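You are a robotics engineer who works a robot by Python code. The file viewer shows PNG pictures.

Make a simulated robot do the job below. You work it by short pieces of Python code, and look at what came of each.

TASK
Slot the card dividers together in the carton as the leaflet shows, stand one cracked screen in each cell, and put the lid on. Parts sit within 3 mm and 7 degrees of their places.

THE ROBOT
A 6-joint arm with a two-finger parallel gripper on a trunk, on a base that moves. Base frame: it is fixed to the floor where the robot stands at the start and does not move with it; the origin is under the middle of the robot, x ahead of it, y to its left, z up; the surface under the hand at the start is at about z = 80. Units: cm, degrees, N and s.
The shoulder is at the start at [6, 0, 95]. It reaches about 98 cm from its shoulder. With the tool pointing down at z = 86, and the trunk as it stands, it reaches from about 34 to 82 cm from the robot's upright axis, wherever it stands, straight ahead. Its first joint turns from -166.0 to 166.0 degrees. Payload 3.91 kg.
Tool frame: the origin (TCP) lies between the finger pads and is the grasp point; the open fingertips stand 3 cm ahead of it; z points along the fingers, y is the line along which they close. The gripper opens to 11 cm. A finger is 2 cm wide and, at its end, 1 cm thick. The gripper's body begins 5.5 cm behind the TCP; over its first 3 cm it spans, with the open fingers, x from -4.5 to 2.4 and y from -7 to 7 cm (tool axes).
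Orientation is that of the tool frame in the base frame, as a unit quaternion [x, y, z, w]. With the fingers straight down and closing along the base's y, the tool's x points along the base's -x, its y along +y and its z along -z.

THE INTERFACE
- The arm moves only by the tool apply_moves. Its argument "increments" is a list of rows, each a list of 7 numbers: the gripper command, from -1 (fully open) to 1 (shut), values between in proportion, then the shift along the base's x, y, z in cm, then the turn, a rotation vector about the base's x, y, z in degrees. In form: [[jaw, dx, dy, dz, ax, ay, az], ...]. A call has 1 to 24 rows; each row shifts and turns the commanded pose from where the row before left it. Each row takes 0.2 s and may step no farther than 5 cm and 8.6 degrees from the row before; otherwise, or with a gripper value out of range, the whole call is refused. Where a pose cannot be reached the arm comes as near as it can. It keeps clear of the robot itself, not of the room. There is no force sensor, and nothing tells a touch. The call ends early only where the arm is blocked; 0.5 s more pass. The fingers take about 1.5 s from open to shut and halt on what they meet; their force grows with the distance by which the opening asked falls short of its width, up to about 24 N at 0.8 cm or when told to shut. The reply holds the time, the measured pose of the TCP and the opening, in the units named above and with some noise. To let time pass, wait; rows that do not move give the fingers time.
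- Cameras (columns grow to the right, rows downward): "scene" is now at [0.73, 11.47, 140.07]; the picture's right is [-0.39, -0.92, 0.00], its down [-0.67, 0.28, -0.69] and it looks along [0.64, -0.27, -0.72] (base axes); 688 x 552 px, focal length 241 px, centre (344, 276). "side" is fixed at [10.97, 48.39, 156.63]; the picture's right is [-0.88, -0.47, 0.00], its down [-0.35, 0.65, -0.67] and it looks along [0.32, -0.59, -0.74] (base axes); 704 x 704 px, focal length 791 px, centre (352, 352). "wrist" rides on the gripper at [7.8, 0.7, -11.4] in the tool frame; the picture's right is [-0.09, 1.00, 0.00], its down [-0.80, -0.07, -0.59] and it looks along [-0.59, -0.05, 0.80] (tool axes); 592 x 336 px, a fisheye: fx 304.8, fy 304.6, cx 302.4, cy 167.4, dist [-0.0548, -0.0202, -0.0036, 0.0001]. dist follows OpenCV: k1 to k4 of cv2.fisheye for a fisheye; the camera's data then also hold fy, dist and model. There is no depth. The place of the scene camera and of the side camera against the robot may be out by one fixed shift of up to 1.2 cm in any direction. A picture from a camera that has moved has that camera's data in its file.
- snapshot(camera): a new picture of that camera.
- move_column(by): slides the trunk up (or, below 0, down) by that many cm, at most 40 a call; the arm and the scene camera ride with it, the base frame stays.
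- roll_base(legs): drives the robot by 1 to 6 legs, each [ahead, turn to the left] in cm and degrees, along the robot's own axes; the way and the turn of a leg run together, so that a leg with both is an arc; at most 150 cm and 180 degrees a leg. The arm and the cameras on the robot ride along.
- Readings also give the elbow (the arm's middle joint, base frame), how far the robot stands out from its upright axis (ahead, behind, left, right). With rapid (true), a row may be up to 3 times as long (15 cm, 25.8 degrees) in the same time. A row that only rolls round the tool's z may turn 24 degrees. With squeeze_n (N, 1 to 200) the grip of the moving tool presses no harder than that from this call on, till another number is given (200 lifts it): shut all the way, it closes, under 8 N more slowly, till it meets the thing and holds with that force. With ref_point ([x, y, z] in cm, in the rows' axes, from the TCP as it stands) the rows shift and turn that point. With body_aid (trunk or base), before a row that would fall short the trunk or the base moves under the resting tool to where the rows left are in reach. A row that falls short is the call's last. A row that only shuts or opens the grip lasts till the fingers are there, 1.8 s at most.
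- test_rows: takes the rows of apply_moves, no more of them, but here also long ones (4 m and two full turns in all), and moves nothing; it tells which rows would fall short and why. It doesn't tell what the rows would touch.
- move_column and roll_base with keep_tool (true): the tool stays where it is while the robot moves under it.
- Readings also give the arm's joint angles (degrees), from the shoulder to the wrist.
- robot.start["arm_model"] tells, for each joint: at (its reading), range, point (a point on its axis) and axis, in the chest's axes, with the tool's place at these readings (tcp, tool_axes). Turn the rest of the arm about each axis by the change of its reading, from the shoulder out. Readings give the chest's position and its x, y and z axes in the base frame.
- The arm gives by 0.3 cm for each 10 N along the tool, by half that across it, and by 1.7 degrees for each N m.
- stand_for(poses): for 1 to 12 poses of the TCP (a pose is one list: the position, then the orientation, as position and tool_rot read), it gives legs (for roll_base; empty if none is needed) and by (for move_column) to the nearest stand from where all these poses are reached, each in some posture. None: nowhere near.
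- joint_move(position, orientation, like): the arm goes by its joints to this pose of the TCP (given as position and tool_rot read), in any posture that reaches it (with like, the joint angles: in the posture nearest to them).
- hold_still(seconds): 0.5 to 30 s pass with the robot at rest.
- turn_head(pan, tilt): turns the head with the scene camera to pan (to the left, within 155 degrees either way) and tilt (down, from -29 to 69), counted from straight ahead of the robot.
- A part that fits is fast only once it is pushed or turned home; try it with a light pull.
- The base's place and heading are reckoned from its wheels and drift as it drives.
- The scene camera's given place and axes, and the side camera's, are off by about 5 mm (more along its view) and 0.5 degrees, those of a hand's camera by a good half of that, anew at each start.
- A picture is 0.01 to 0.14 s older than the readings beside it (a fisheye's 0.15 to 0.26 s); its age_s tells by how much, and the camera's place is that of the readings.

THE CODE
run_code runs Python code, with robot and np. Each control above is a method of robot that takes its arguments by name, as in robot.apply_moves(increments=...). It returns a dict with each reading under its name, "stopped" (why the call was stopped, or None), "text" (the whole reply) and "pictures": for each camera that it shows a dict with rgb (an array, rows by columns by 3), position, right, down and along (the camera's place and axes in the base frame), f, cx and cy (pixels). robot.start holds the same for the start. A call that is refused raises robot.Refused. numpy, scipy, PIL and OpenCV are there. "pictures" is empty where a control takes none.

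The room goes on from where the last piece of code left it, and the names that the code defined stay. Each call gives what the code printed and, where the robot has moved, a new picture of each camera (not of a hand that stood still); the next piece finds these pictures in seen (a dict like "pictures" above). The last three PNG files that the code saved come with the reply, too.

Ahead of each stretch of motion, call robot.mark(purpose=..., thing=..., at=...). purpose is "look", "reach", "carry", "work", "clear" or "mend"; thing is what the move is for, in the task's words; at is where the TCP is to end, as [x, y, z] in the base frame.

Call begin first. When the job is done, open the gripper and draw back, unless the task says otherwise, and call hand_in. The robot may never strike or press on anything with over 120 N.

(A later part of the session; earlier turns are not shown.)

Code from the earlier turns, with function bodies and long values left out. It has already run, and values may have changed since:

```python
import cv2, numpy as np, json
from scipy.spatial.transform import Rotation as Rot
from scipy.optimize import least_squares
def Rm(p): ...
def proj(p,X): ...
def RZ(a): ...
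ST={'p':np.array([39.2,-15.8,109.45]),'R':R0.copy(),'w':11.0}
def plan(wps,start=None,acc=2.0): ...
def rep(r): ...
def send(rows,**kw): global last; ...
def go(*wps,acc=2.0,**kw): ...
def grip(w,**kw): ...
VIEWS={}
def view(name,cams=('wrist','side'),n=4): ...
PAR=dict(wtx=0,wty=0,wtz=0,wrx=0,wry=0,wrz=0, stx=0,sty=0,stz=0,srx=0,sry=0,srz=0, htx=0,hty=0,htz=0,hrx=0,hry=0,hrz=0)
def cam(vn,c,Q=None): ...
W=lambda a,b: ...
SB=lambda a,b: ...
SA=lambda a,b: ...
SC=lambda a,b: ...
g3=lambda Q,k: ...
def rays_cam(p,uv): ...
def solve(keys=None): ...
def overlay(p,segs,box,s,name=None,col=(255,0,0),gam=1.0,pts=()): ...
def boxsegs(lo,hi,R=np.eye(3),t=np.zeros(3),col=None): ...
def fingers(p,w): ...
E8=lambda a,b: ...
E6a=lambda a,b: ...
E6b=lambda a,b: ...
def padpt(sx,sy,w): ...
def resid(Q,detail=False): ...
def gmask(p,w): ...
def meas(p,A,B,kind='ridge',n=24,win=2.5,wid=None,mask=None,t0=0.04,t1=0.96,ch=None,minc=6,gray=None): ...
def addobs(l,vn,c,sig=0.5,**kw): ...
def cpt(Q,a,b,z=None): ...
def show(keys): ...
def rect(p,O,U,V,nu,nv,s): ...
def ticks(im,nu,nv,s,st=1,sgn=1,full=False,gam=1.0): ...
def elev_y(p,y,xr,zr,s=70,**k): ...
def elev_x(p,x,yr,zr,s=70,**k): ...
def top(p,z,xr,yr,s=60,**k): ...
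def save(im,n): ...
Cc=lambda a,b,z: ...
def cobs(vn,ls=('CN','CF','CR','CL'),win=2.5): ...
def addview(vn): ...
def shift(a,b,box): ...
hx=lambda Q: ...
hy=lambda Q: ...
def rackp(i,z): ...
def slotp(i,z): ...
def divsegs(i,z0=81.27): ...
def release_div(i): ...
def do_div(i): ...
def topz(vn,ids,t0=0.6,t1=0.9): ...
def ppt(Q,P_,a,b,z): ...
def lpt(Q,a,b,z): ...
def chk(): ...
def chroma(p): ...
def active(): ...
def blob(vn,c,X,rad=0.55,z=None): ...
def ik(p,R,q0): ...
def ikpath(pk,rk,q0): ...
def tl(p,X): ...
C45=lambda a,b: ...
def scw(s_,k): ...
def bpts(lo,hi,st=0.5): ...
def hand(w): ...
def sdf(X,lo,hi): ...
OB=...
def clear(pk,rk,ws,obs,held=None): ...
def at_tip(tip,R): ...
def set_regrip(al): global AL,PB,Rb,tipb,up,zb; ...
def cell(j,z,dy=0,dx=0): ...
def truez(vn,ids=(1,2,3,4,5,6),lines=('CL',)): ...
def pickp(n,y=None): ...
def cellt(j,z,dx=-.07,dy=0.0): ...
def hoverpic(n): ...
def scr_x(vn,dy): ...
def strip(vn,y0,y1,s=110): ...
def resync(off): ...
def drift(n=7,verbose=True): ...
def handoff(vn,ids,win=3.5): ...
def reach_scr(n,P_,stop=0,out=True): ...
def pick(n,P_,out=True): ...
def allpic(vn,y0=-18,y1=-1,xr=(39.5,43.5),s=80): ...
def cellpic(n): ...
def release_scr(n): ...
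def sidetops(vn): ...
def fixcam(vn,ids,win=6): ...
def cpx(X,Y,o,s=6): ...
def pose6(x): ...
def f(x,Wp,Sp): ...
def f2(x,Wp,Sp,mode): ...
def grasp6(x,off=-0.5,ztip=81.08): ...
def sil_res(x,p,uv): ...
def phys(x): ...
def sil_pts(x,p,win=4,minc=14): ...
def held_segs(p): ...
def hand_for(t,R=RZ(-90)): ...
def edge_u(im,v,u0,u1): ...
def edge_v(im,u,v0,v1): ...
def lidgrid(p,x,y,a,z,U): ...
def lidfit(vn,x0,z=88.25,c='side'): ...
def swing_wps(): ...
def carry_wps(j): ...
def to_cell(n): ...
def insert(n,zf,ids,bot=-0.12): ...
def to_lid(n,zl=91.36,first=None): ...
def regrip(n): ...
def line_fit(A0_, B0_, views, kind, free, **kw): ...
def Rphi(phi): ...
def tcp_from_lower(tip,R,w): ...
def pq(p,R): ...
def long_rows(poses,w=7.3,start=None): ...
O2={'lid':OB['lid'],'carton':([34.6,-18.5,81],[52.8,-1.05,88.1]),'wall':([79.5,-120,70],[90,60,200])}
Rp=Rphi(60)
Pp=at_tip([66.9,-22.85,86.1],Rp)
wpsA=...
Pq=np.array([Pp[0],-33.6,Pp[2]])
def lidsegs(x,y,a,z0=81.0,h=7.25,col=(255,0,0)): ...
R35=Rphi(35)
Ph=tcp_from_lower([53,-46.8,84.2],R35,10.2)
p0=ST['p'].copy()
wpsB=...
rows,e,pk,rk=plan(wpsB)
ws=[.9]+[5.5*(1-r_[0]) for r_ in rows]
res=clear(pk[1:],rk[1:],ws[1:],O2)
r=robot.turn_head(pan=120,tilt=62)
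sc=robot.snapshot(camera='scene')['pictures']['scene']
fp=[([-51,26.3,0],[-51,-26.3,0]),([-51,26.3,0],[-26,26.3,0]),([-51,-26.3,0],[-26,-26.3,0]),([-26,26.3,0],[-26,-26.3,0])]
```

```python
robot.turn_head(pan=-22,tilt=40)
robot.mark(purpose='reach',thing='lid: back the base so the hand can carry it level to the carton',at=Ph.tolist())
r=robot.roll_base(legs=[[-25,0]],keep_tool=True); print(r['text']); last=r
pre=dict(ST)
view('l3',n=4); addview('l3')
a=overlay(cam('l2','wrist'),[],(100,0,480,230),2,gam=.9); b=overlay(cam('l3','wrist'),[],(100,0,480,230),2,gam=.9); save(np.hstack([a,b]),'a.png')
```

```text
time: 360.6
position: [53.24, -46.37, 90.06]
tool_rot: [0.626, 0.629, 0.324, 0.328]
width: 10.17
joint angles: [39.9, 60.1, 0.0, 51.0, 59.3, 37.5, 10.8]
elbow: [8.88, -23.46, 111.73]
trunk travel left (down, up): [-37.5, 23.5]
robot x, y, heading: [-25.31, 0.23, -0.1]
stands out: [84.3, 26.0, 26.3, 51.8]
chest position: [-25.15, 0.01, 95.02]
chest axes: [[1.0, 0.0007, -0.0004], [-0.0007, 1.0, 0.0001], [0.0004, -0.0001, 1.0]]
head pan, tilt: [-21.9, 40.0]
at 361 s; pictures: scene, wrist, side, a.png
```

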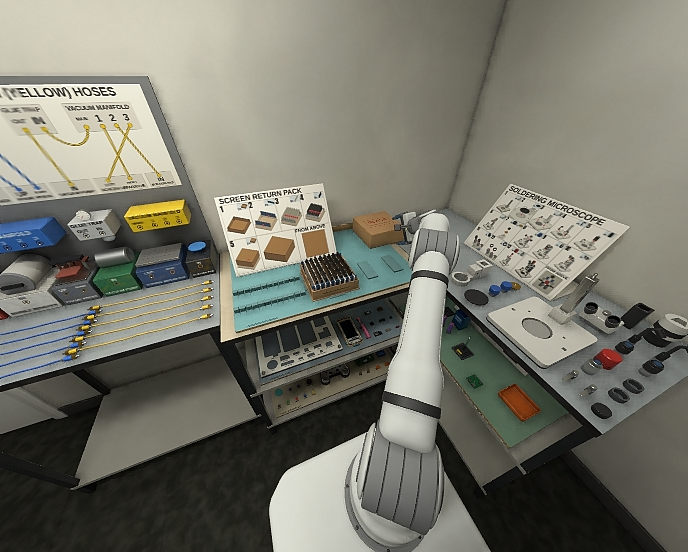

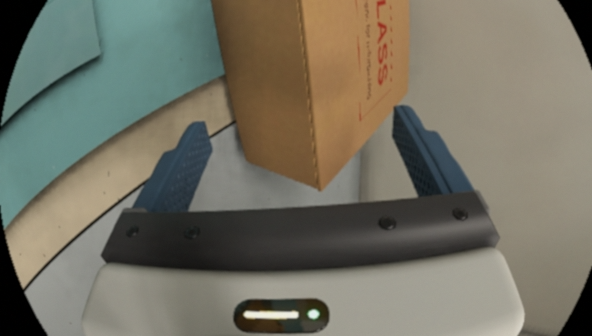

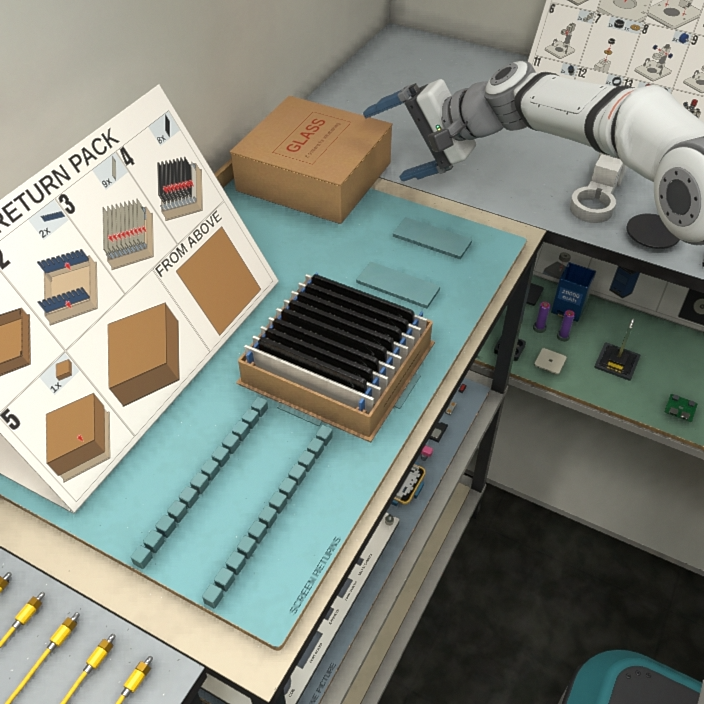

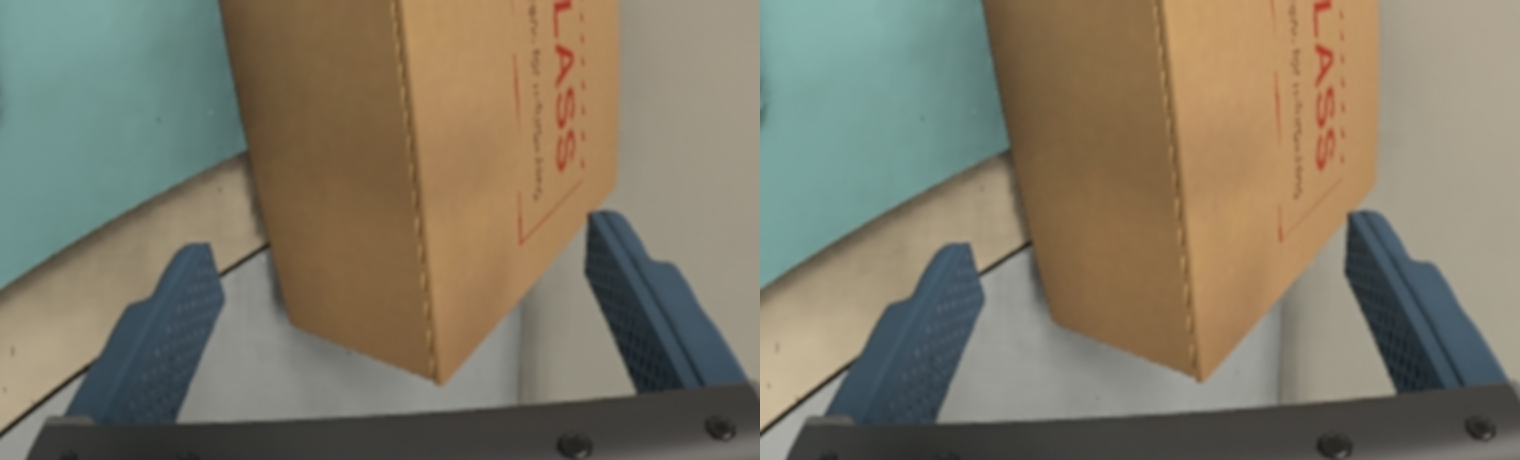

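```python
print(lidfit('l3',[66.5,-43.6,.8]))
LD=np.array([9.455,9.035])
def lidT(L): return Rot.from_euler('ZYX',L[3:6],degrees=True).as_matrix(),np.array(L[:3],float)   # origin: centre of rim plane
LE={'bN':((-1,-1,0),(-1,1,0)),'bL':((-1,1,0),(1,1,0)),'tN':((-1,-1,1),(-1,1,1)),'tL':((-1,1,1),(1,1,1)),'tR':((-1,-1,1),(1,-1,1)),'tF':((1,-1,1),(1,1,1)),
    'vNR':((-1,-1,0),(-1,-1,1)),'vNL':((-1,1,0),(-1,1,1)),'vFL':((1,1,0),(1,1,1)),'bR':((-1,-1,0),(1,-1,0))}
def ledge(L,k,H=7.25,D=None):
    R,t=lidT(L); D=LD if D is None else D
    return [R@(np.array(a)*[D[0],D[1],H])+t for a in LE[k]]
def edge_obs(p,A,B,mask=None,ch=(1,0,-1),win=4,minc=4,t0=.06,t1=.94,n=24,kind='0'):
    uv,_=meas(p,A,B,kind=kind,ch=list(ch),win=win,minc=minc,mask=mask,t0=t0,t1=t1,n=n); return uv
def edge_res(p,uv,A,B):
    r=rays_cam(p,uv)@Rm(p); n=np.cross(A-p['position'],B-p['position']); return r@(n/np.linalg.norm(n))*p['f']
def setoff(vn,o):
    for k,v in zip(['tx','ty','tz','rx','ry','rz'],o): PAR[vn+'_'+k]=float(v)
def rdoff(vn):
    v=VIEWS[vn]; return np.r_[np.array(v['rd']['position'])-v['cmd']['p'],np.degrees((Rot.from_quat(v['rd']['tool_rot'])*Rot.from_matrix(v['cmd']['R']).inv()).as_rotvec())]
def camo(vn,o):
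    Q=dict(PAR); Q.update({vn+'_'+k:v for k,v in zip(['tx','ty','tz','rx','ry','rz'],o)}); return cam(vn,'wrist',Q)
L=np.array([66.5,-43.7,81.0,.8,0,0]); ps=cam('l3','side')
for vn in ('l2','l3'): setoff(vn,rdoff(vn)); print(rdoff(vn))
segs=[tuple(ledge(L,k)) for k in LE]
overlay(ps,segs,(220,80,420,235),6,'a.png',gam=.9); overlay(cam('l2','wrist'),segs,(120,0,460,230),4,'b.png',gam=.9)
```

```text
(array([ 66.55, -43.33,   2.03]), np.float32(0.019399902))
[-0.16  0.22  0.08 -0.4   0.09  0.07]
[-0.23  0.43 -0.04 -0.4   0.09  0.07]
at 361 s; pictures: a.png, b.png
```

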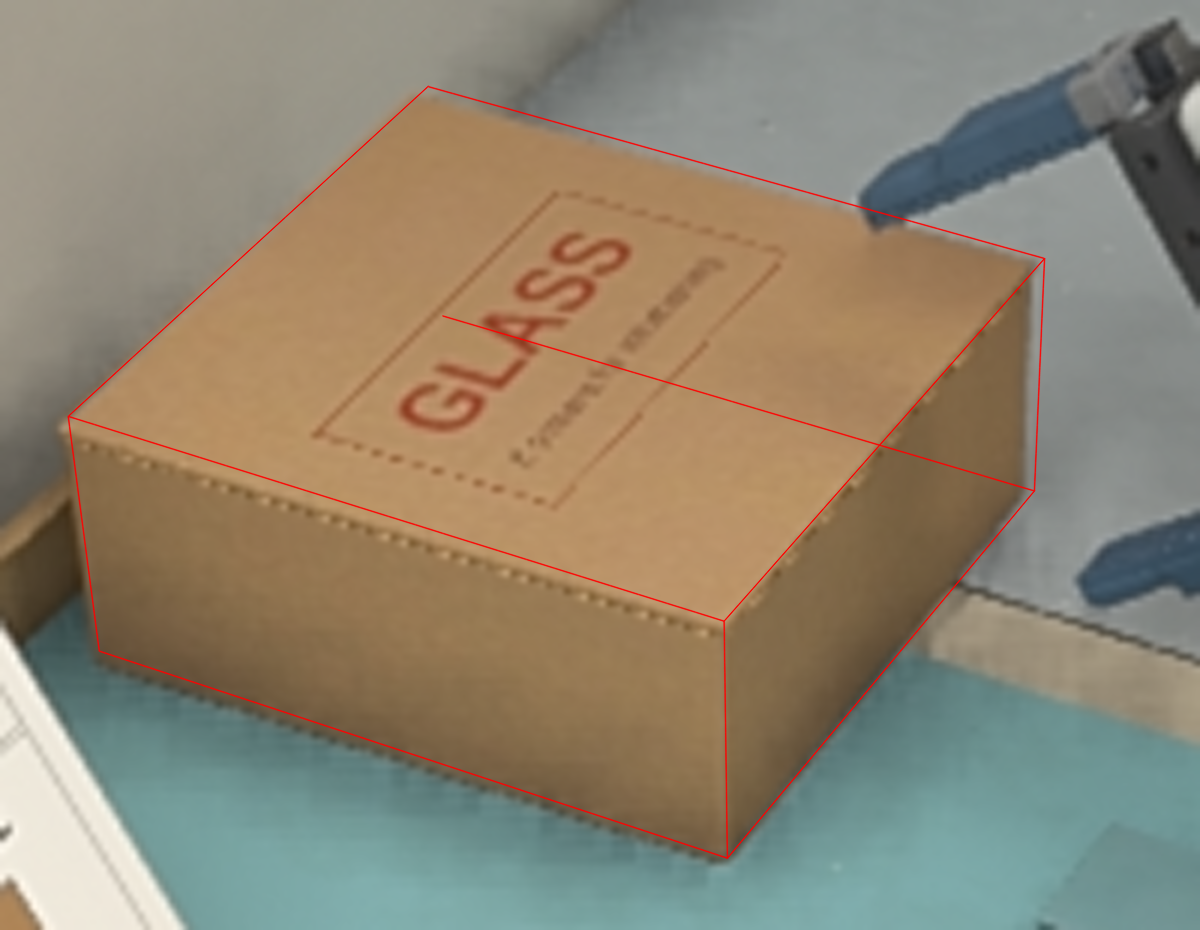

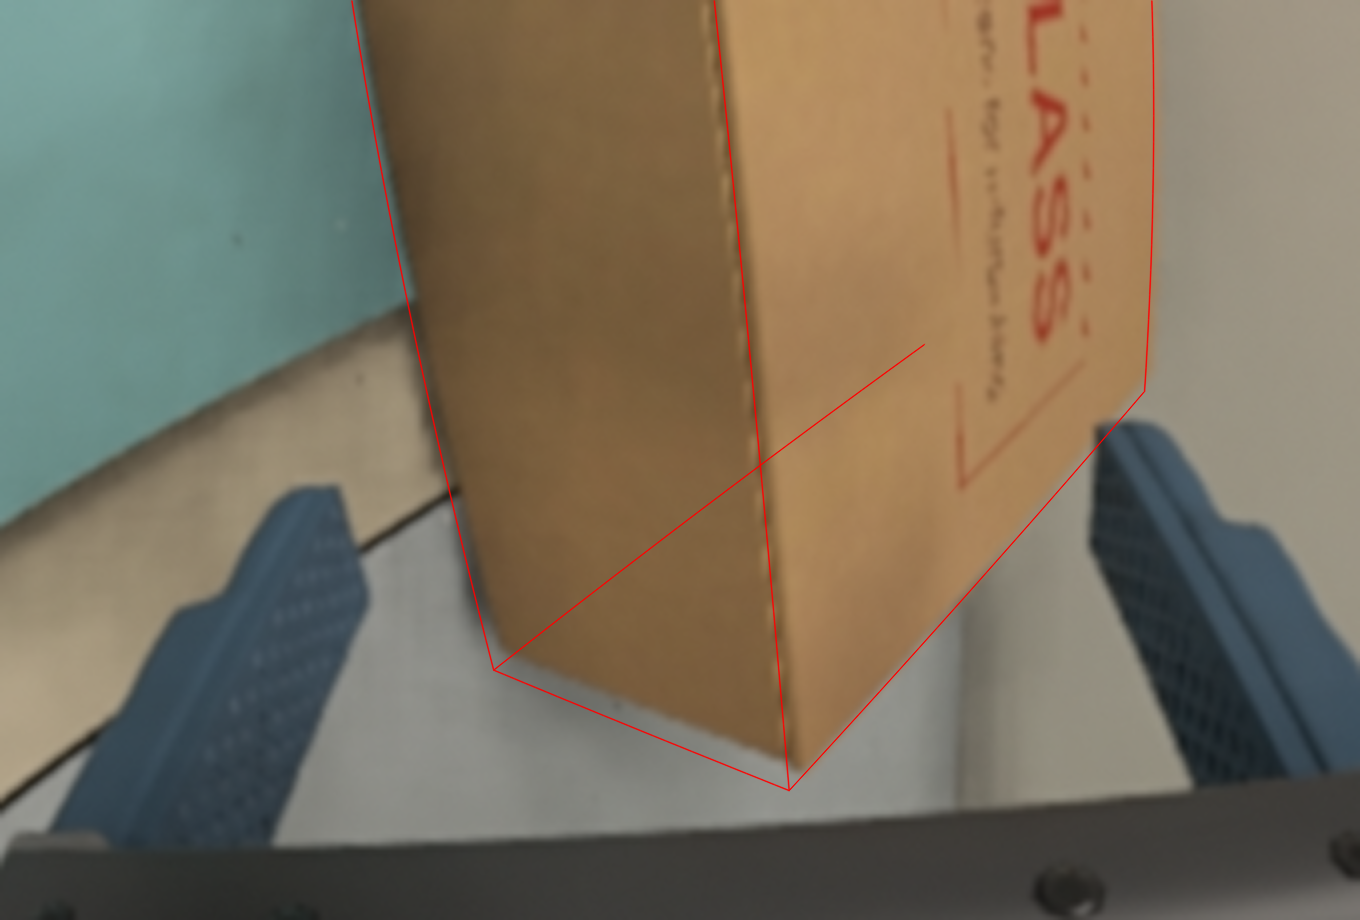

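```python
L=np.array([66.55,-43.33,81.0,2.03,0,0]); OFF={vn:rdoff(vn) for vn in ('l1','l2','l3')}; Hh=7.25; DD=LD.copy()
def collect(L,H,D):
    E=[]
    for k,kw in [('bN',dict(t0=.5)),('bL',{}),('tR',dict(t0=.3)),('tF',{}),('vNR',{}),('tN',dict(ch=(1,1,1),minc=6)),('tL',dict(ch=(1,1,1),minc=6)),('vNL',dict(ch=(1,1,1),minc=2))]:
        E.append(('side',k,edge_obs(ps,*ledge(L,k,H,D),win=2,**{'minc':3,**kw})))
    for vn,ks in [('l2',[('bN',dict(t0=.5)),('tR',dict(t1=.7)),('tF',{}),('vNR',{}),('tN',dict(ch=(1,1,1)))]),('l3',[('bN',dict(t0=.5)),('tR',dict(t1=.7)),('tF',{}),('vNR',{}),('tN',dict(ch=(1,1,1)))]),('l1',[('bL',{}),('vNL',{}),('vFL',dict(t1=.5)),('tF',{}),('tL',dict(ch=(1,1,1)))])]:
        p=camo(vn,OFF[vn]); mk=gmask(p,VIEWS[vn]['rd']['width'])
        for k,kw in ks: E.append((vn,k,edge_obs(p,*ledge(L,k,H,D),mask=mk,win=4,**{'minc':3,**kw})))
    return [e for e in E if len(e[2])>2]
names=['l1','l2','l3']
for it in range(2):
    E=collect(L,Hh,DD)
    def f(z,split=False):
        L_=z[:6]; H=z[6]; D=z[7:9]; C={'side':ps}; pr=[]
        for i,vn in enumerate(names):
            o=z[9+6*i:15+6*i]; C[vn]=camo(vn,o); pr+=list((o-rdoff(vn))/np.r_[[.12 if vn!='l3' else .3]*3,[.2]*3])
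        rr=[edge_res(C[v],uv,*ledge(L_,k,H,D))/np.sqrt(len(uv))/.35 for v,k,uv in E]
        if split: return rr
        return np.r_[np.concatenate(rr),pr,L_[4:6]/.05,(L_[2]-81)/.15,(D-LD)/.1]
    r=least_squares(f,np.r_[L,Hh,DD,np.concatenate([OFF[v] for v in names])],loss='soft_l1'); z=r.x
    L=z[:6];Hh=z[6];DD=z[7:9]; OFF={vn:z[9+6*i:15+6*i] for i,vn in enumerate(names)}
print(L,Hh,DD*2); print(OFF); print([(v,k,len(uv),round(float(x.mean()*np.sqrt(len(uv))*.35),2)) for (v,k,uv),x in zip(E,f(z,True))])
for vn in names: setoff(vn,OFF[vn])
V_=[('l3','side',0,1),('l2','wrist',0,1),('l3','wrist',0,1),('l1','wrist',0,1)]
print('mat right',line_fit([46,-44.9,80.9],[56,-44.9,80.9],V_,'0','y',ch=[1,-1,0],win=6,minc=3))
print('seam',line_fit([46,-49.05,80.05],[56,-49.05,80.05],V_,'ridge','y',ch=[0,-1,0],win=6,minc=5))
segs=[tuple(ledge(L,k,Hh,DD)) for k in LE]
overlay(ps,segs,(220,80,420,235),6,'a.png',gam=.9); overlay(cam('l3','wrist'),segs,(120,0,460,230),4,'b.png',gam=.9)
```

```text
[ 66.58 -43.38  80.9    1.94  -0.03  -0.02] 7.309225337854235 [18.85 18.07]
{'l1': array([-0.21,  0.18, -0.21, -0.04,  0.15,  0.34]), 'l2': array([-0.25,  0.21,  0.04, -0.31,  0.32,  0.05]), 'l3': array([-0.51,  0.31,  0.24, -0.13,  0.54, -0.04])}
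[('side', 'bN', 24, 0.06), ('side', 'bL', 24, 0.14), ('side', 'tR', 24, 0.12), ('side', 'tF', 24, 0.07), ('side', 'vNR', 24, -0.07), ('side', 'tN', 24, -0.34), ('side', 'tL', 24, -0.41), ('side', 'vNL', 23, 0.16), ('l2', 'bN', 12, -0.01), ('l2', 'tR', 20, 0.54), ('l2', 'tF', 14, -0.09), ('l2', 'vNR', 24, -0.41), ('l2', 'tN', 17, -0.47), ('l3', 'bN', 13, 0.03), ('l3', 'tR', 20, 0.54), ('l3', 'tF', 14, -0.05), ('l3', 'vNR', 24, -0.42), ('l3', 'tN', 17, -0.7), ('l1', 'bL', 21, -0.25), ('l1', 'vNL', 15, -0.05), ('l1', 'vFL', 24, 0.29), ('l1', 'tF', 9, 0.31)]
mat right (np.float64(-44.79), np.float64(80.92), np.float64(0.01), [('l3', 24), ('l2', 24), ('l3', 24)], 0.25)
seam (np.float64(-49.36), np.float64(79.89), np.float64(0.01), [('l3', 24), ('l2', 4), ('l3', 4)], 0.14)
at 361 s; pictures: a.png, b.png
```

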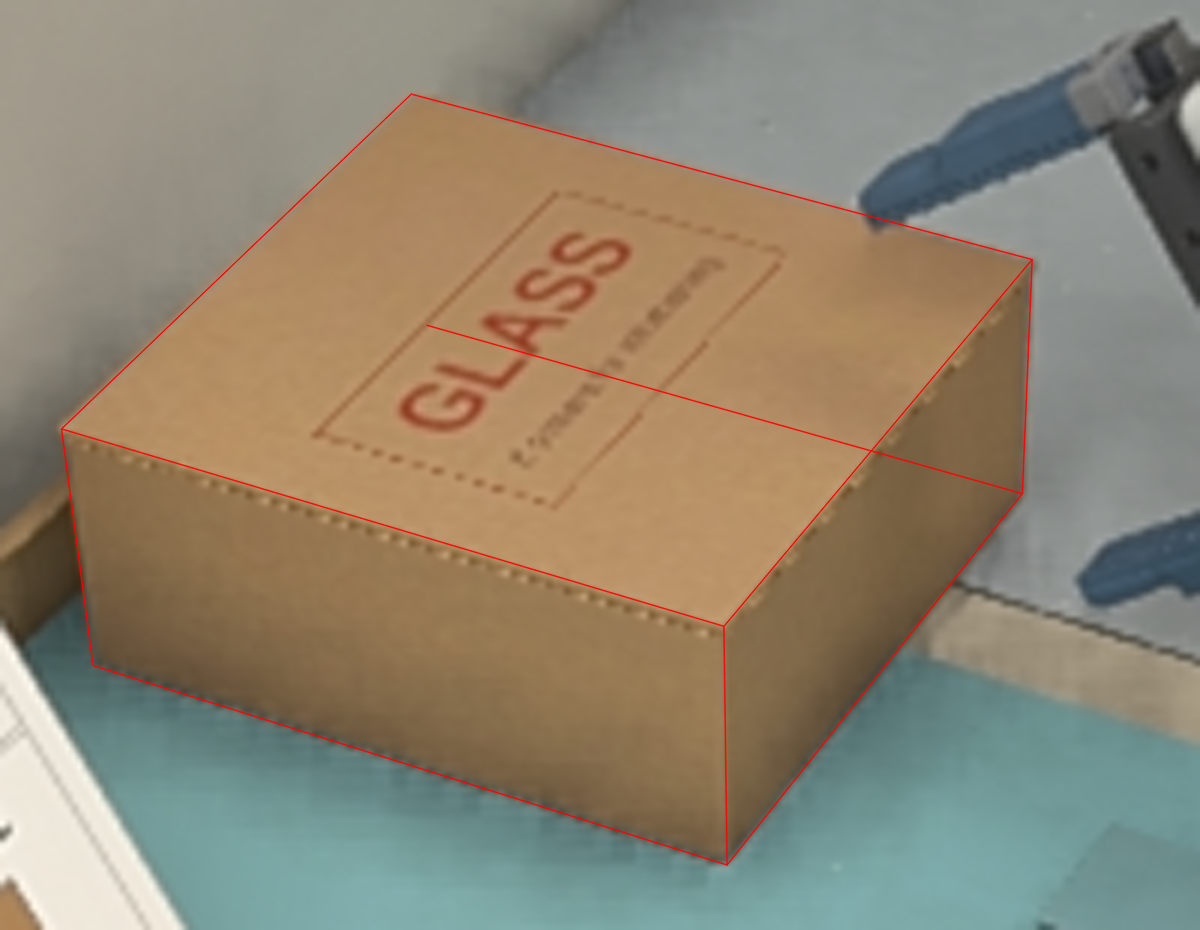

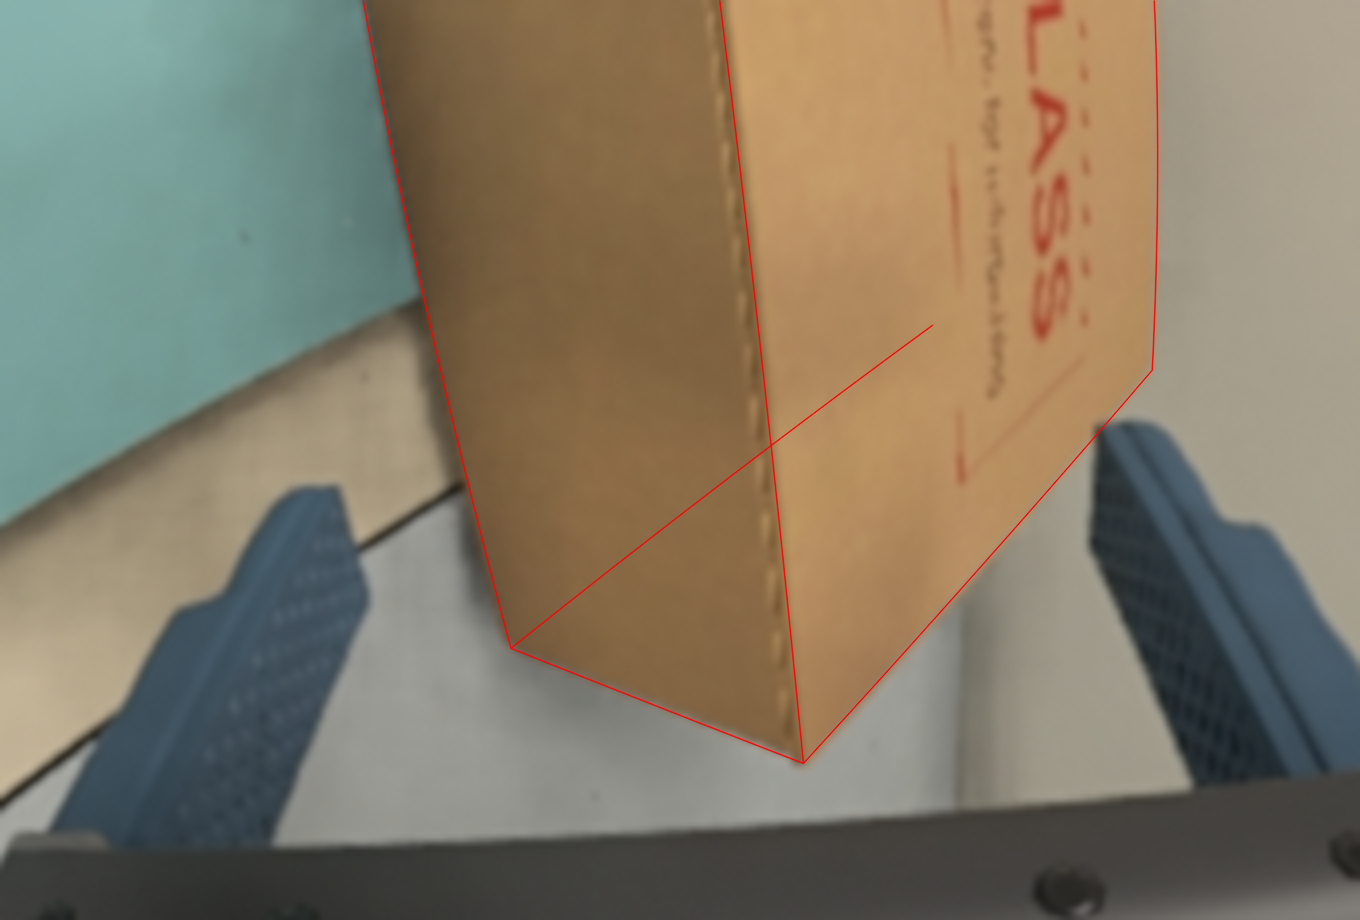

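```python
p=cam('l3','wrist'); w=VIEWS['l3']['rd']['width']
overlay(p,fingers(p,w),(150,105,230,185),12,'a.png',gam=.6)
# side profile of lower finger on its camera-side face (tool x=+1)
O_=p['pt']+p['Rt']@[1.0,0,0]
im=ticks(rect(p,O_,p['Rt'][:,2],p['Rt'][:,1],(-0.5,4),(-7,-4.3),220),(-0.5,4),(-7,-4.3),220,gam=.5,st=.5); save(im,'b.png')
O_=p['pt']+p['Rt']@[0,-w/2,0]
im=ticks(rect(p,O_,p['Rt'][:,2],p['Rt'][:,0],(-0.5,4),(-1.6,1.6),220),(-0.5,4),(-1.6,1.6),220,gam=.5,st=.5); save(im,'c.png')
```

```text
at 361 s; pictures: a.png, b.png, c.png
```

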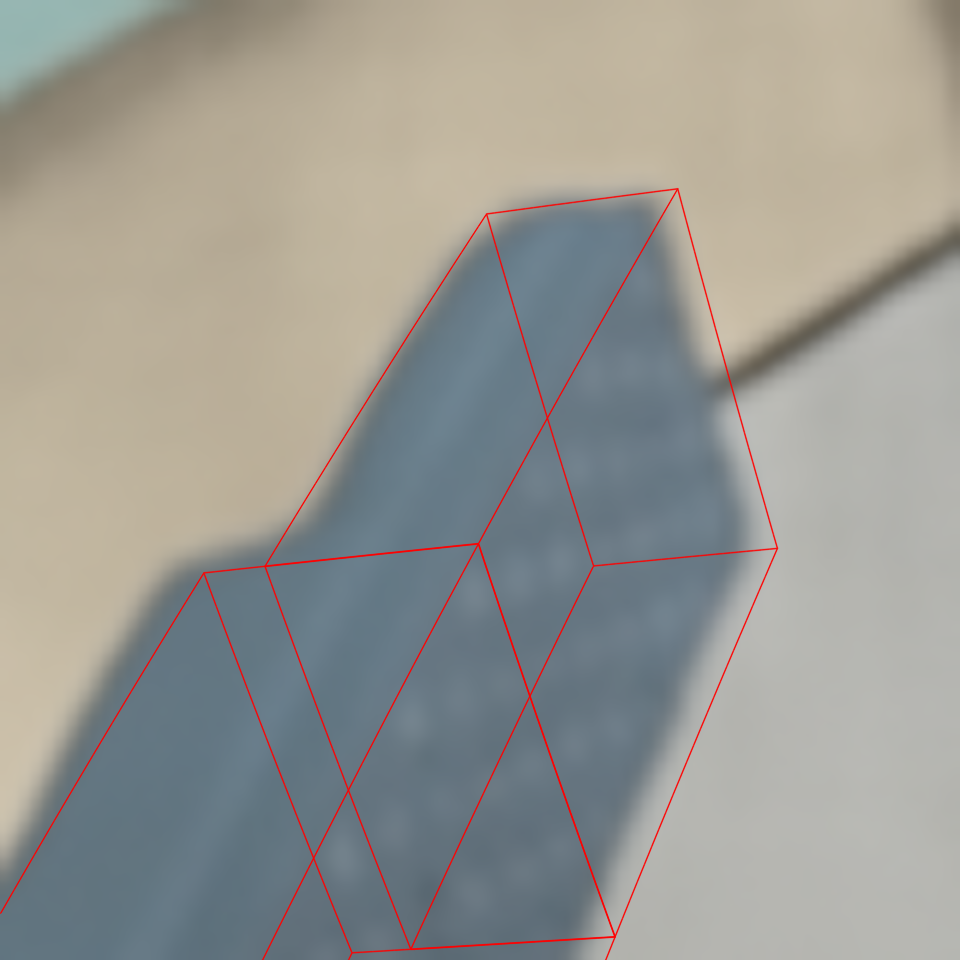

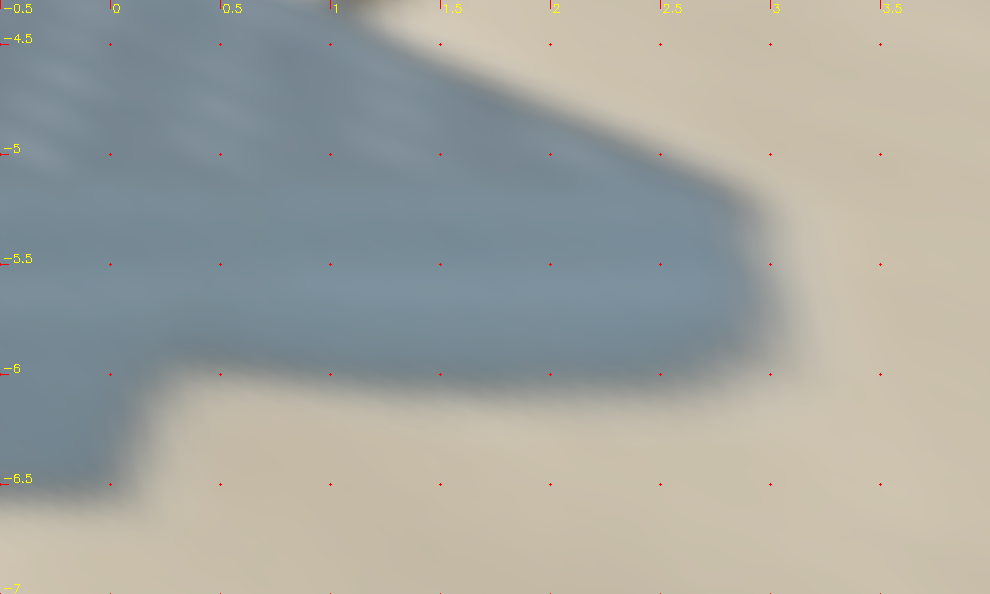

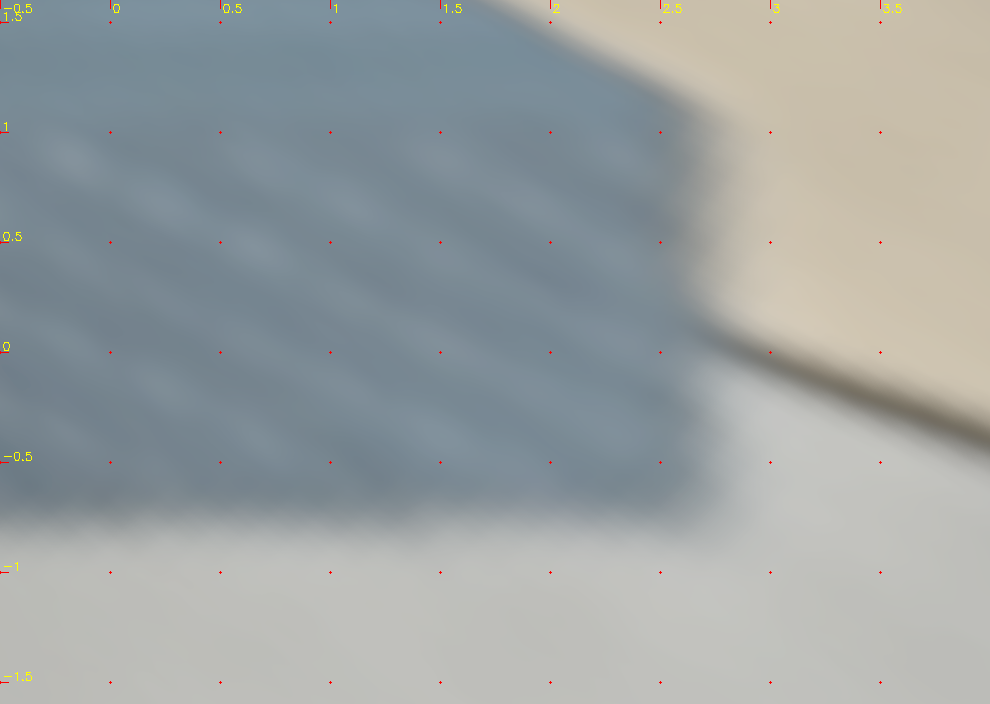

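```python
L0_=L.copy(); LD=np.array([9.43,9.035]); Hh=7.3
def lid_pt(L,a): R,t=lidT(L); return R@np.array(a,float)+t
def Rl(phi,yaw): return RZ(yaw)@Rphi(phi)
def tip_true(vn,w=None):
    p=cam(vn,'wrist'); w=w or VIEWS[vn]['rd']['width']; return p['pt']+p['Rt']@[0,-w/2,3],p['Rt']
def tip_cmd(w): return ST['p']+ST['R']@[0,-w/2,3]
tt,_=tip_true('l3'); EO=tt-tip_cmd(10.17); print('tip error',EO)
S0_=-2.65; Cn=lid_pt(L,[-LD[0],S0_,0]); print(Cn)
YW=L[3]; Rk=Rl(35,YW); ax=RZ(YW)[:,0]
T1=Cn+ax*(-0.6); T1[2]=79.9+0.82+0.25
P1=tcp_from_lower(T1-EO,Rk,10.17); print(P1,ST['p'])
robot.mark(purpose='reach',thing='lid: lower fingertip under its overhanging rim',at=P1.tolist())
wp=[dict(p=P1+[-.6,0,.7],R=Rk,v=1.6,r=.5),dict(p=P1,v=.5)]
print(robot.test_rows(increments=plan(wp)[0])['text'][:100])
go(*wp,acc=1.0); view('l4',n=4); addview('l4')
def fit_hand(vn,L,o0,ks=None,extra=True,sig=.25,show=True):
    o=np.array(o0,float); ks=ks or [('bN',dict(t0=.5)),('tR',dict(t1=.7)),('tF',{}),('vNR',{}),('tN',dict(ch=(1,1,1)))]
    for it in range(3):
        p=camo(vn,o); mk=gmask(p,VIEWS[vn]['rd']['width']); E=[]
        for k,kw in ks:
            A,B=ledge(L,k,Hh); uv=edge_obs(p,A,B,mask=mk,win=6 if it==0 else 3,**{'minc':3,'n':40,**kw})
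            if len(uv)>2: E.append((k,A,B,uv))
        if extra:
            A,B=np.array([46,-44.79,80.91]),np.array([56.5,-44.79,80.91]); uv=edge_obs(p,A,B,mask=mk,ch=(1,-1,0),win=6 if it==0 else 3,minc=3)
            if len(uv)>2: E.append(('mat',A,B,uv))
        g=lambda o:[edge_res(camo(vn,o),uv,A,B)/np.sqrt(len(uv))/.35 for k,A,B,uv in E]
        o=least_squares(lambda o_:np.r_[np.concatenate(g(o_)),(o_-o0)/np.r_[[sig]*3,[.2]*3]],o,loss='soft_l1').x
    setoff(vn,o); print(vn,o,[(e[0],len(e[3]),round(float(x.mean()*np.sqrt(len(e[3]))*.35),2)) for e,x in zip(E,g(o))]); return o
o4=fit_hand('l4',L,OFF['l3']+0.5*(rdoff('l4')-rdoff('l3')))
tt,Rt=tip_true('l4'); R_,t_=lidT(L); print('tip in lid frame',R_.T@(tt-t_)+[LD[0],0,0],'err',tt-tip_cmd(10.17))
p=cam('l4','wrist'); overlay(p,[tuple(ledge(L,k,Hh)) for k in LE]+[s+((0,255,0),) for s in fingers(p,10.17)[:24]],(110,0,460,230),4,'b.png',gam=.7)
```

```text
tip error [-0.57  0.3   0.25]
[ 57.25 -46.34  80.9 ]
[ 57.68 -46.65  86.61] [ 53.47 -46.8   90.1 ]
every row is in reach
t 362.2 pos [57.34, -46.32, 86.7] err [-0.34  0.33  0.09] rot err [-0.22  0.45 -0.13] w 10.13 q [38.1, 71.9, 0.0, 32.0, 51.7, 41.7, 20.6] chz 95.03  
l4 [-0.46  0.44  0.39 -0.04  1.3   0.12] [('bN', 25, 0.24), ('tR', 11, 0.46), ('tF', 28, -0.17), ('tN', 20, -0.29), ('mat', 21, -0.13)]
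tip in lid frame [-0.61 -2.51  0.24] err [-0.58  0.43  0.42]
at 362 s; pictures: scene, wrist, side, b.png
```

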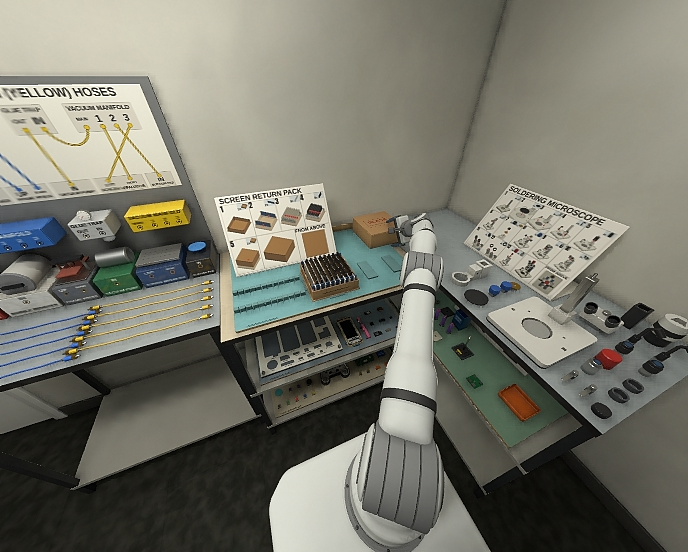

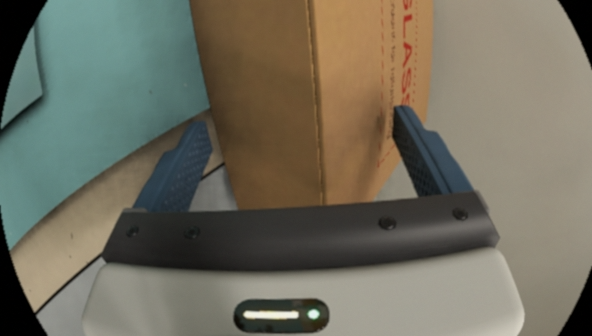

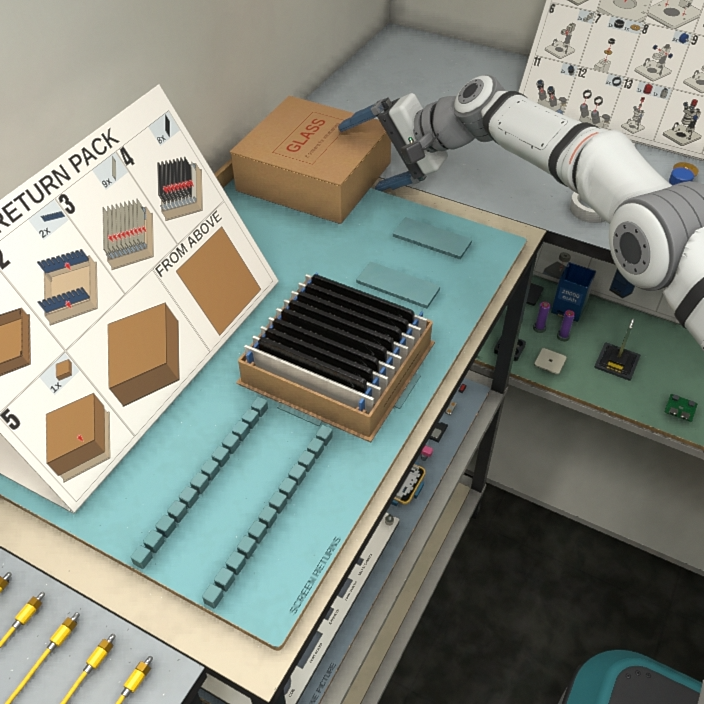

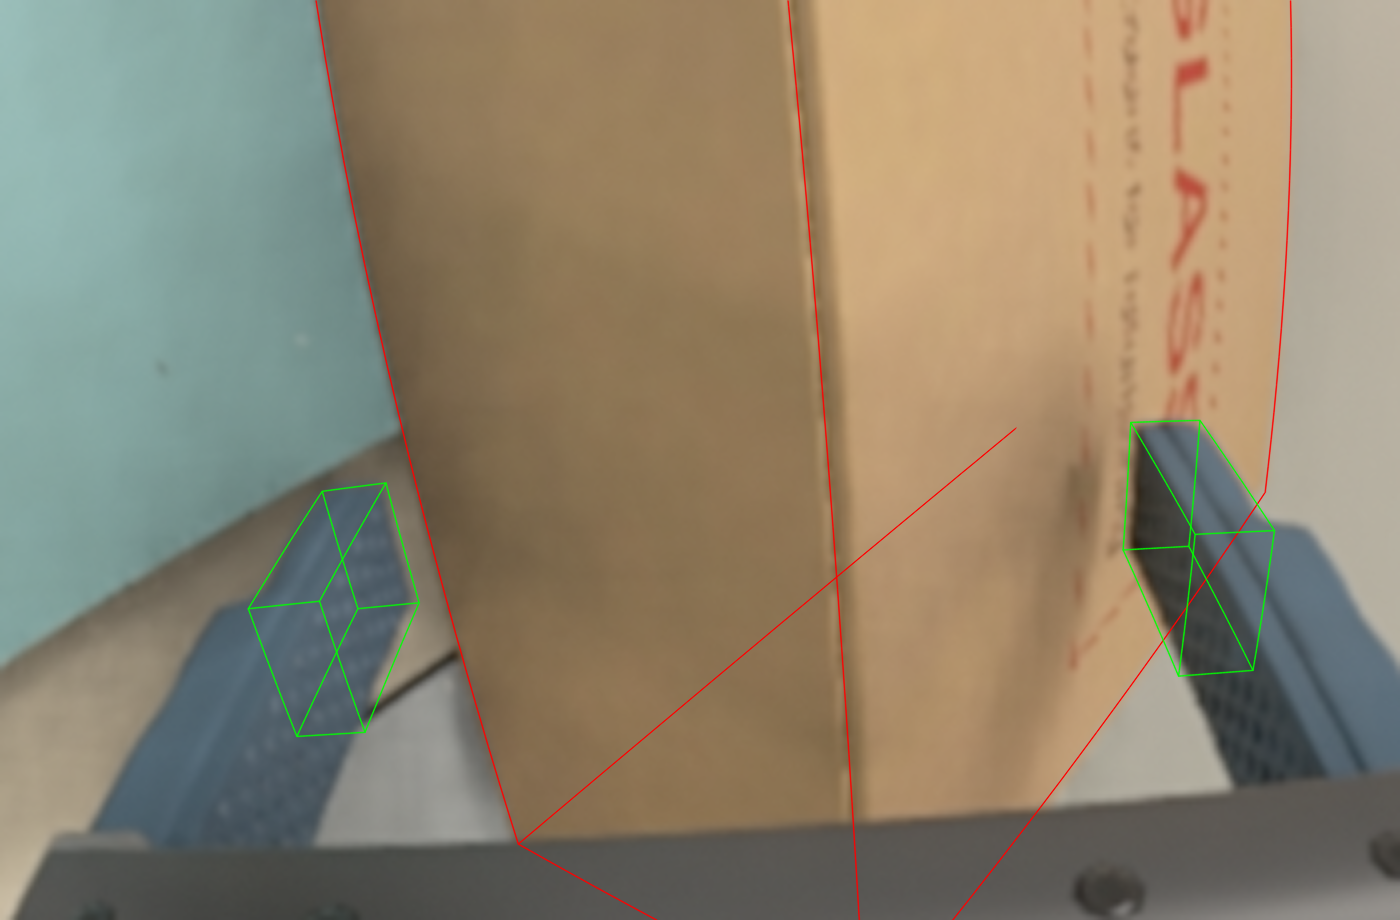

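```python
def edge_obs(p,A,B,mask=None,ch=(1,0,-1),win=4,minc=4,t0=.06,t1=.94,n=24,kind='0',bright=None):
    if bright is not None:
        M=A+(B-A)*(t0+t1)/2; uv=proj(p,M)[0]; d=proj(p,M+(B-A)*1e-3)[0]-uv; nn=np.array([-d[1],d[0]])
        kind='+' if (proj(p,M+0.1*np.array(bright))[0]-uv)@nn>0 else '-'
    uv,_=meas(p,A,B,kind=kind,ch=list(ch),win=win,minc=minc,mask=mask,t0=t0,t1=t1,n=n); return uv
KS=[('bN',dict(t0=.45,bright=[0,0,1])),('tR',dict(t1=.9,bright=[0,1,0])),('tF',dict(bright=[-1,0,0])),('vNR',dict(bright=[0,1,0])),('tN',dict(ch=(1,1,1),bright=[1,0,1],minc=25))]
def tiprep(vn,L):
    tt,Rt=tip_true(vn); R_,t_=lidT(L); q=R_.T@(tt-t_)+[LD[0],0,0]; print(vn,'tip in lid frame',q,'pitch',round(np.degrees(np.arcsin(-(R_.T@Rt)[2,2])),2),'err',tt-(VIEWS[vn]['cmd']['p']+VIEWS[vn]['cmd']['R']@[0,-VIEWS[vn]['rd']['width']/2,3])); return q
for vn in ('l2','l3','l4'):
    o=fit_hand(vn,L,rdoff(vn),KS); tiprep(vn,L)
p=cam('l4','wrist'); overlay(p,[tuple(ledge(L,k,Hh)) for k in LE]+[s+((0,255,0),) for s in fingers(p,10.17)[:24]],(110,0,460,230),4,'b.png',gam=.7)
overlay(cam('l4','side'),[tuple(ledge(L,k,Hh)) for k in LE]+[s+((0,255,0),) for s in fingers(p,10.17)[:24]],(320,100,440,210),9,'a.png',gam=.7)
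```

```text
l2 [-0.27  0.23  0.03 -0.32  0.28 -0.01] [('bN', 23, -0.12), ('tR', 26, 0.49), ('tF', 24, -0.03), ('vNR', 40, -0.45), ('tN', 29, -0.33), ('mat', 24, 0.05)]
l2 tip in lid frame [-4.54 -2.76  3.35] pitch 35.31 err [-0.3   0.2   0.03]
l3 [-0.47  0.26  0.13 -0.35  0.3  -0.03] [('bN', 23, -0.11), ('tR', 26, 0.47), ('tF', 24, -0.02), ('vNR', 40, -0.48), ('tN', 29, -0.37), ('mat', 24, 0.06)]
l3 tip in lid frame [-4.75 -2.72  3.45] pitch 35.33 err [-0.5   0.23  0.13]
l4 [-0.38  0.27  0.12 -0.3   0.45 -0.07] [('bN', 26, 0.03), ('tR', 8, 0.05), ('tF', 27, -0.04), ('tN', 19, -0.05), ('mat', 21, -0.02)]
l4 tip in lid frame [-0.45 -2.71 -0.04] pitch 35.5 err [-0.42  0.24  0.12]
at 362 s; pictures: b.png, a.png
```

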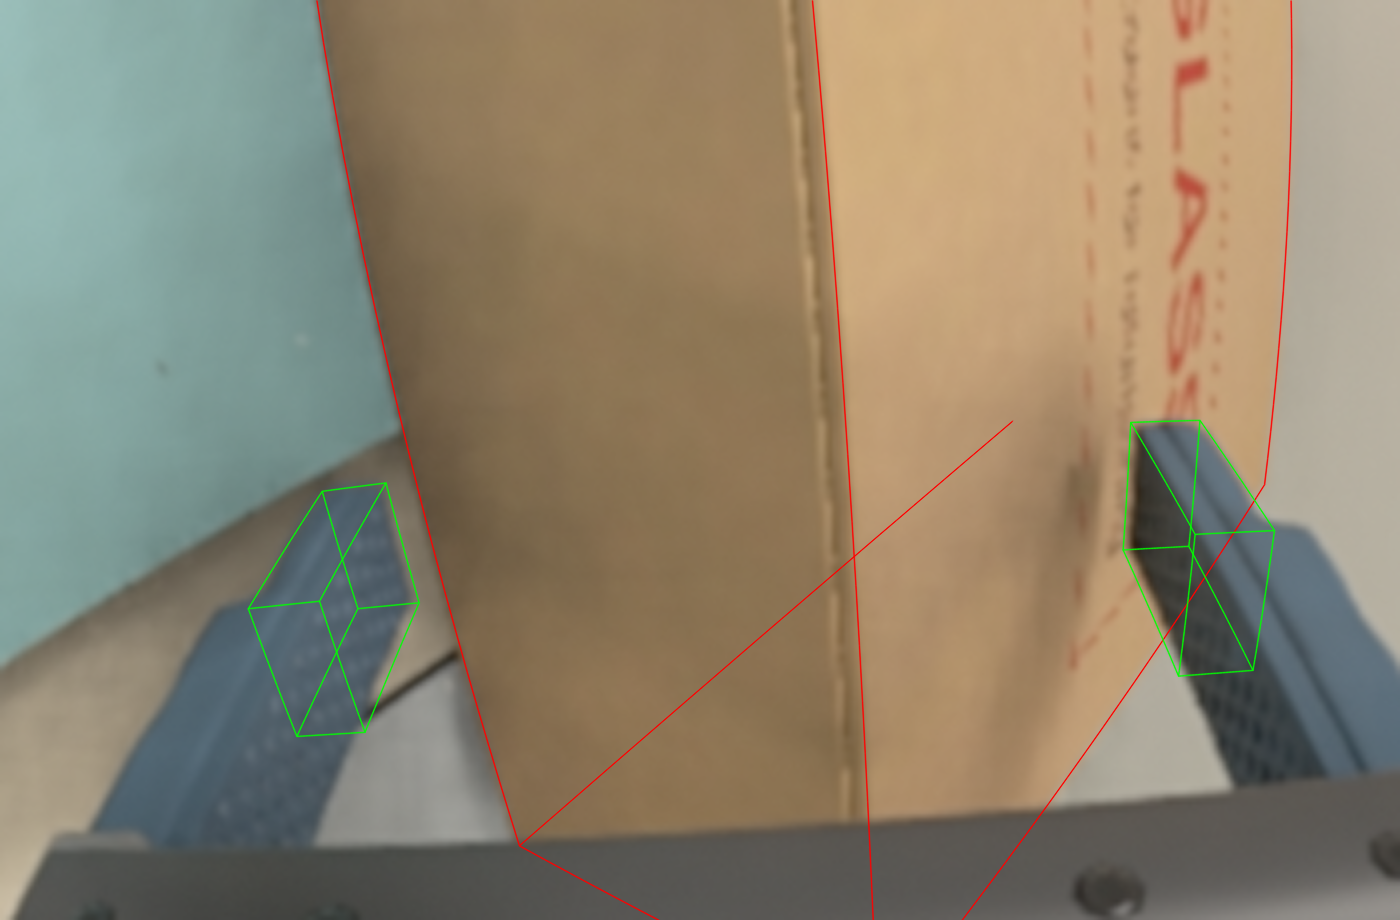

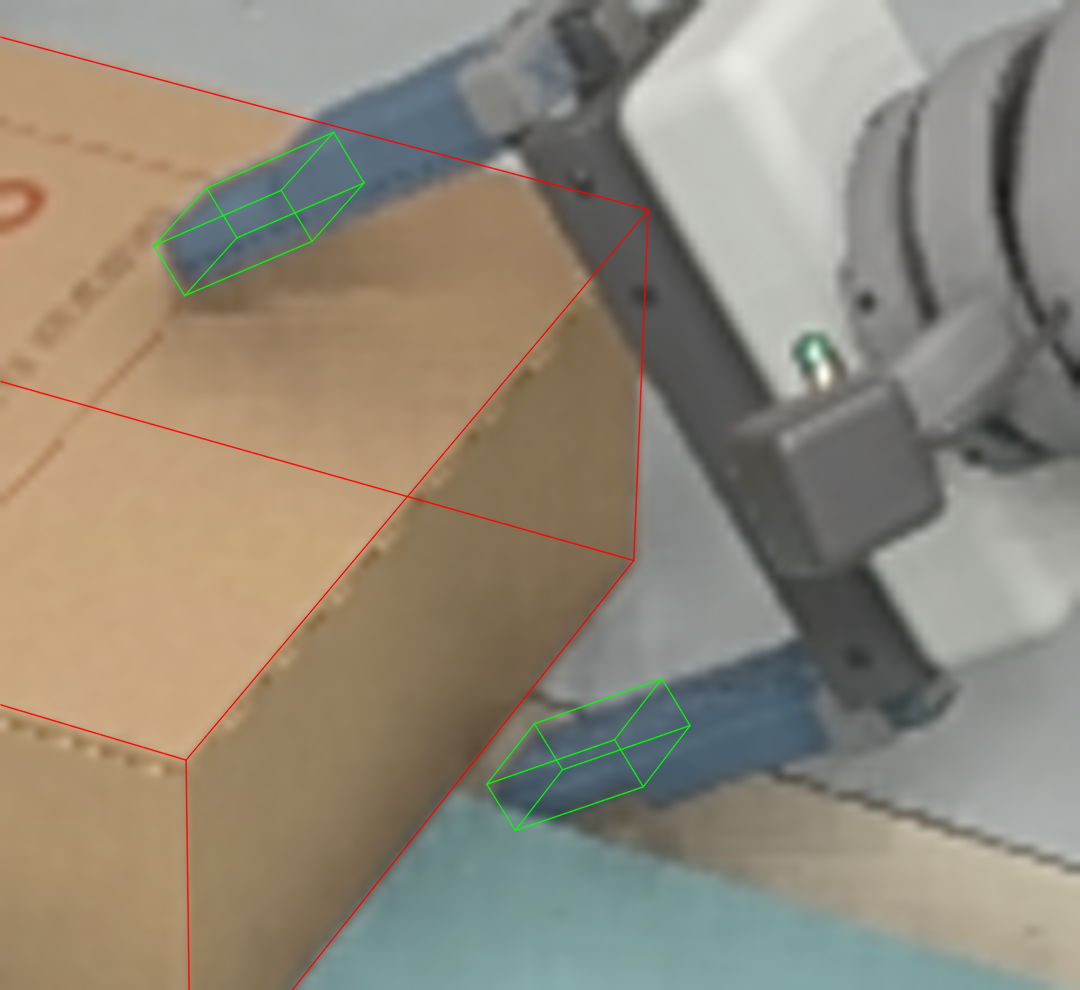

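```python
p0=ST['p'].copy()
go(dict(p=p0+ax*.15+[0,0,-.19],v=.15,r=.05),dict(p=p0+ax*.74+[0,0,-.19],v=.2))
view('l5',n=4); addview('l5')
print(lidfit('l5',L[[0,1,3]]),lidfit('l4',L[[0,1,3]]))
o=fit_hand('l5',L,rdoff('l5'),KS); tiprep('l5',L)
p=cam('l5','wrist'); overlay(p,[tuple(ledge(L,k,Hh)) for k in LE]+[s+((0,255,0),) for s in fingers(p,10.17)[:24]],(150,90,250,190),10,'b.png',gam=.6); overlay(p,[],(150,90,250,190),10,'a.png',gam=.6)
```

```text
t 363.7 pos [57.94, -46.28, 86.71] err [-0.48  0.34  0.29] rot err [-0.34  0.92 -0.1 ] w 10.13 q [37.8, 74.2, 0.0, 27.1, 48.7, 43.3, 24.3] chz 94.9  
(array([ 66.54, -43.29,   1.59]), np.float32(0.69564724)) (array([ 66.55, -43.3 ,   1.89]), np.float32(0.6967027))
l5 [-0.66  0.26  0.29 -0.37  0.93 -0.08] [('bN', 26, 0.03), ('tR', 8, 0.02), ('tF', 28, -0.02), ('tN', 21, -0.01), ('mat', 22, -0.02)]
l5 tip in lid frame [-0.04 -2.72 -0.06] pitch 35.97 err [-0.76  0.22  0.29]
at 364 s; pictures: scene, wrist, side, b.png, a.png
```

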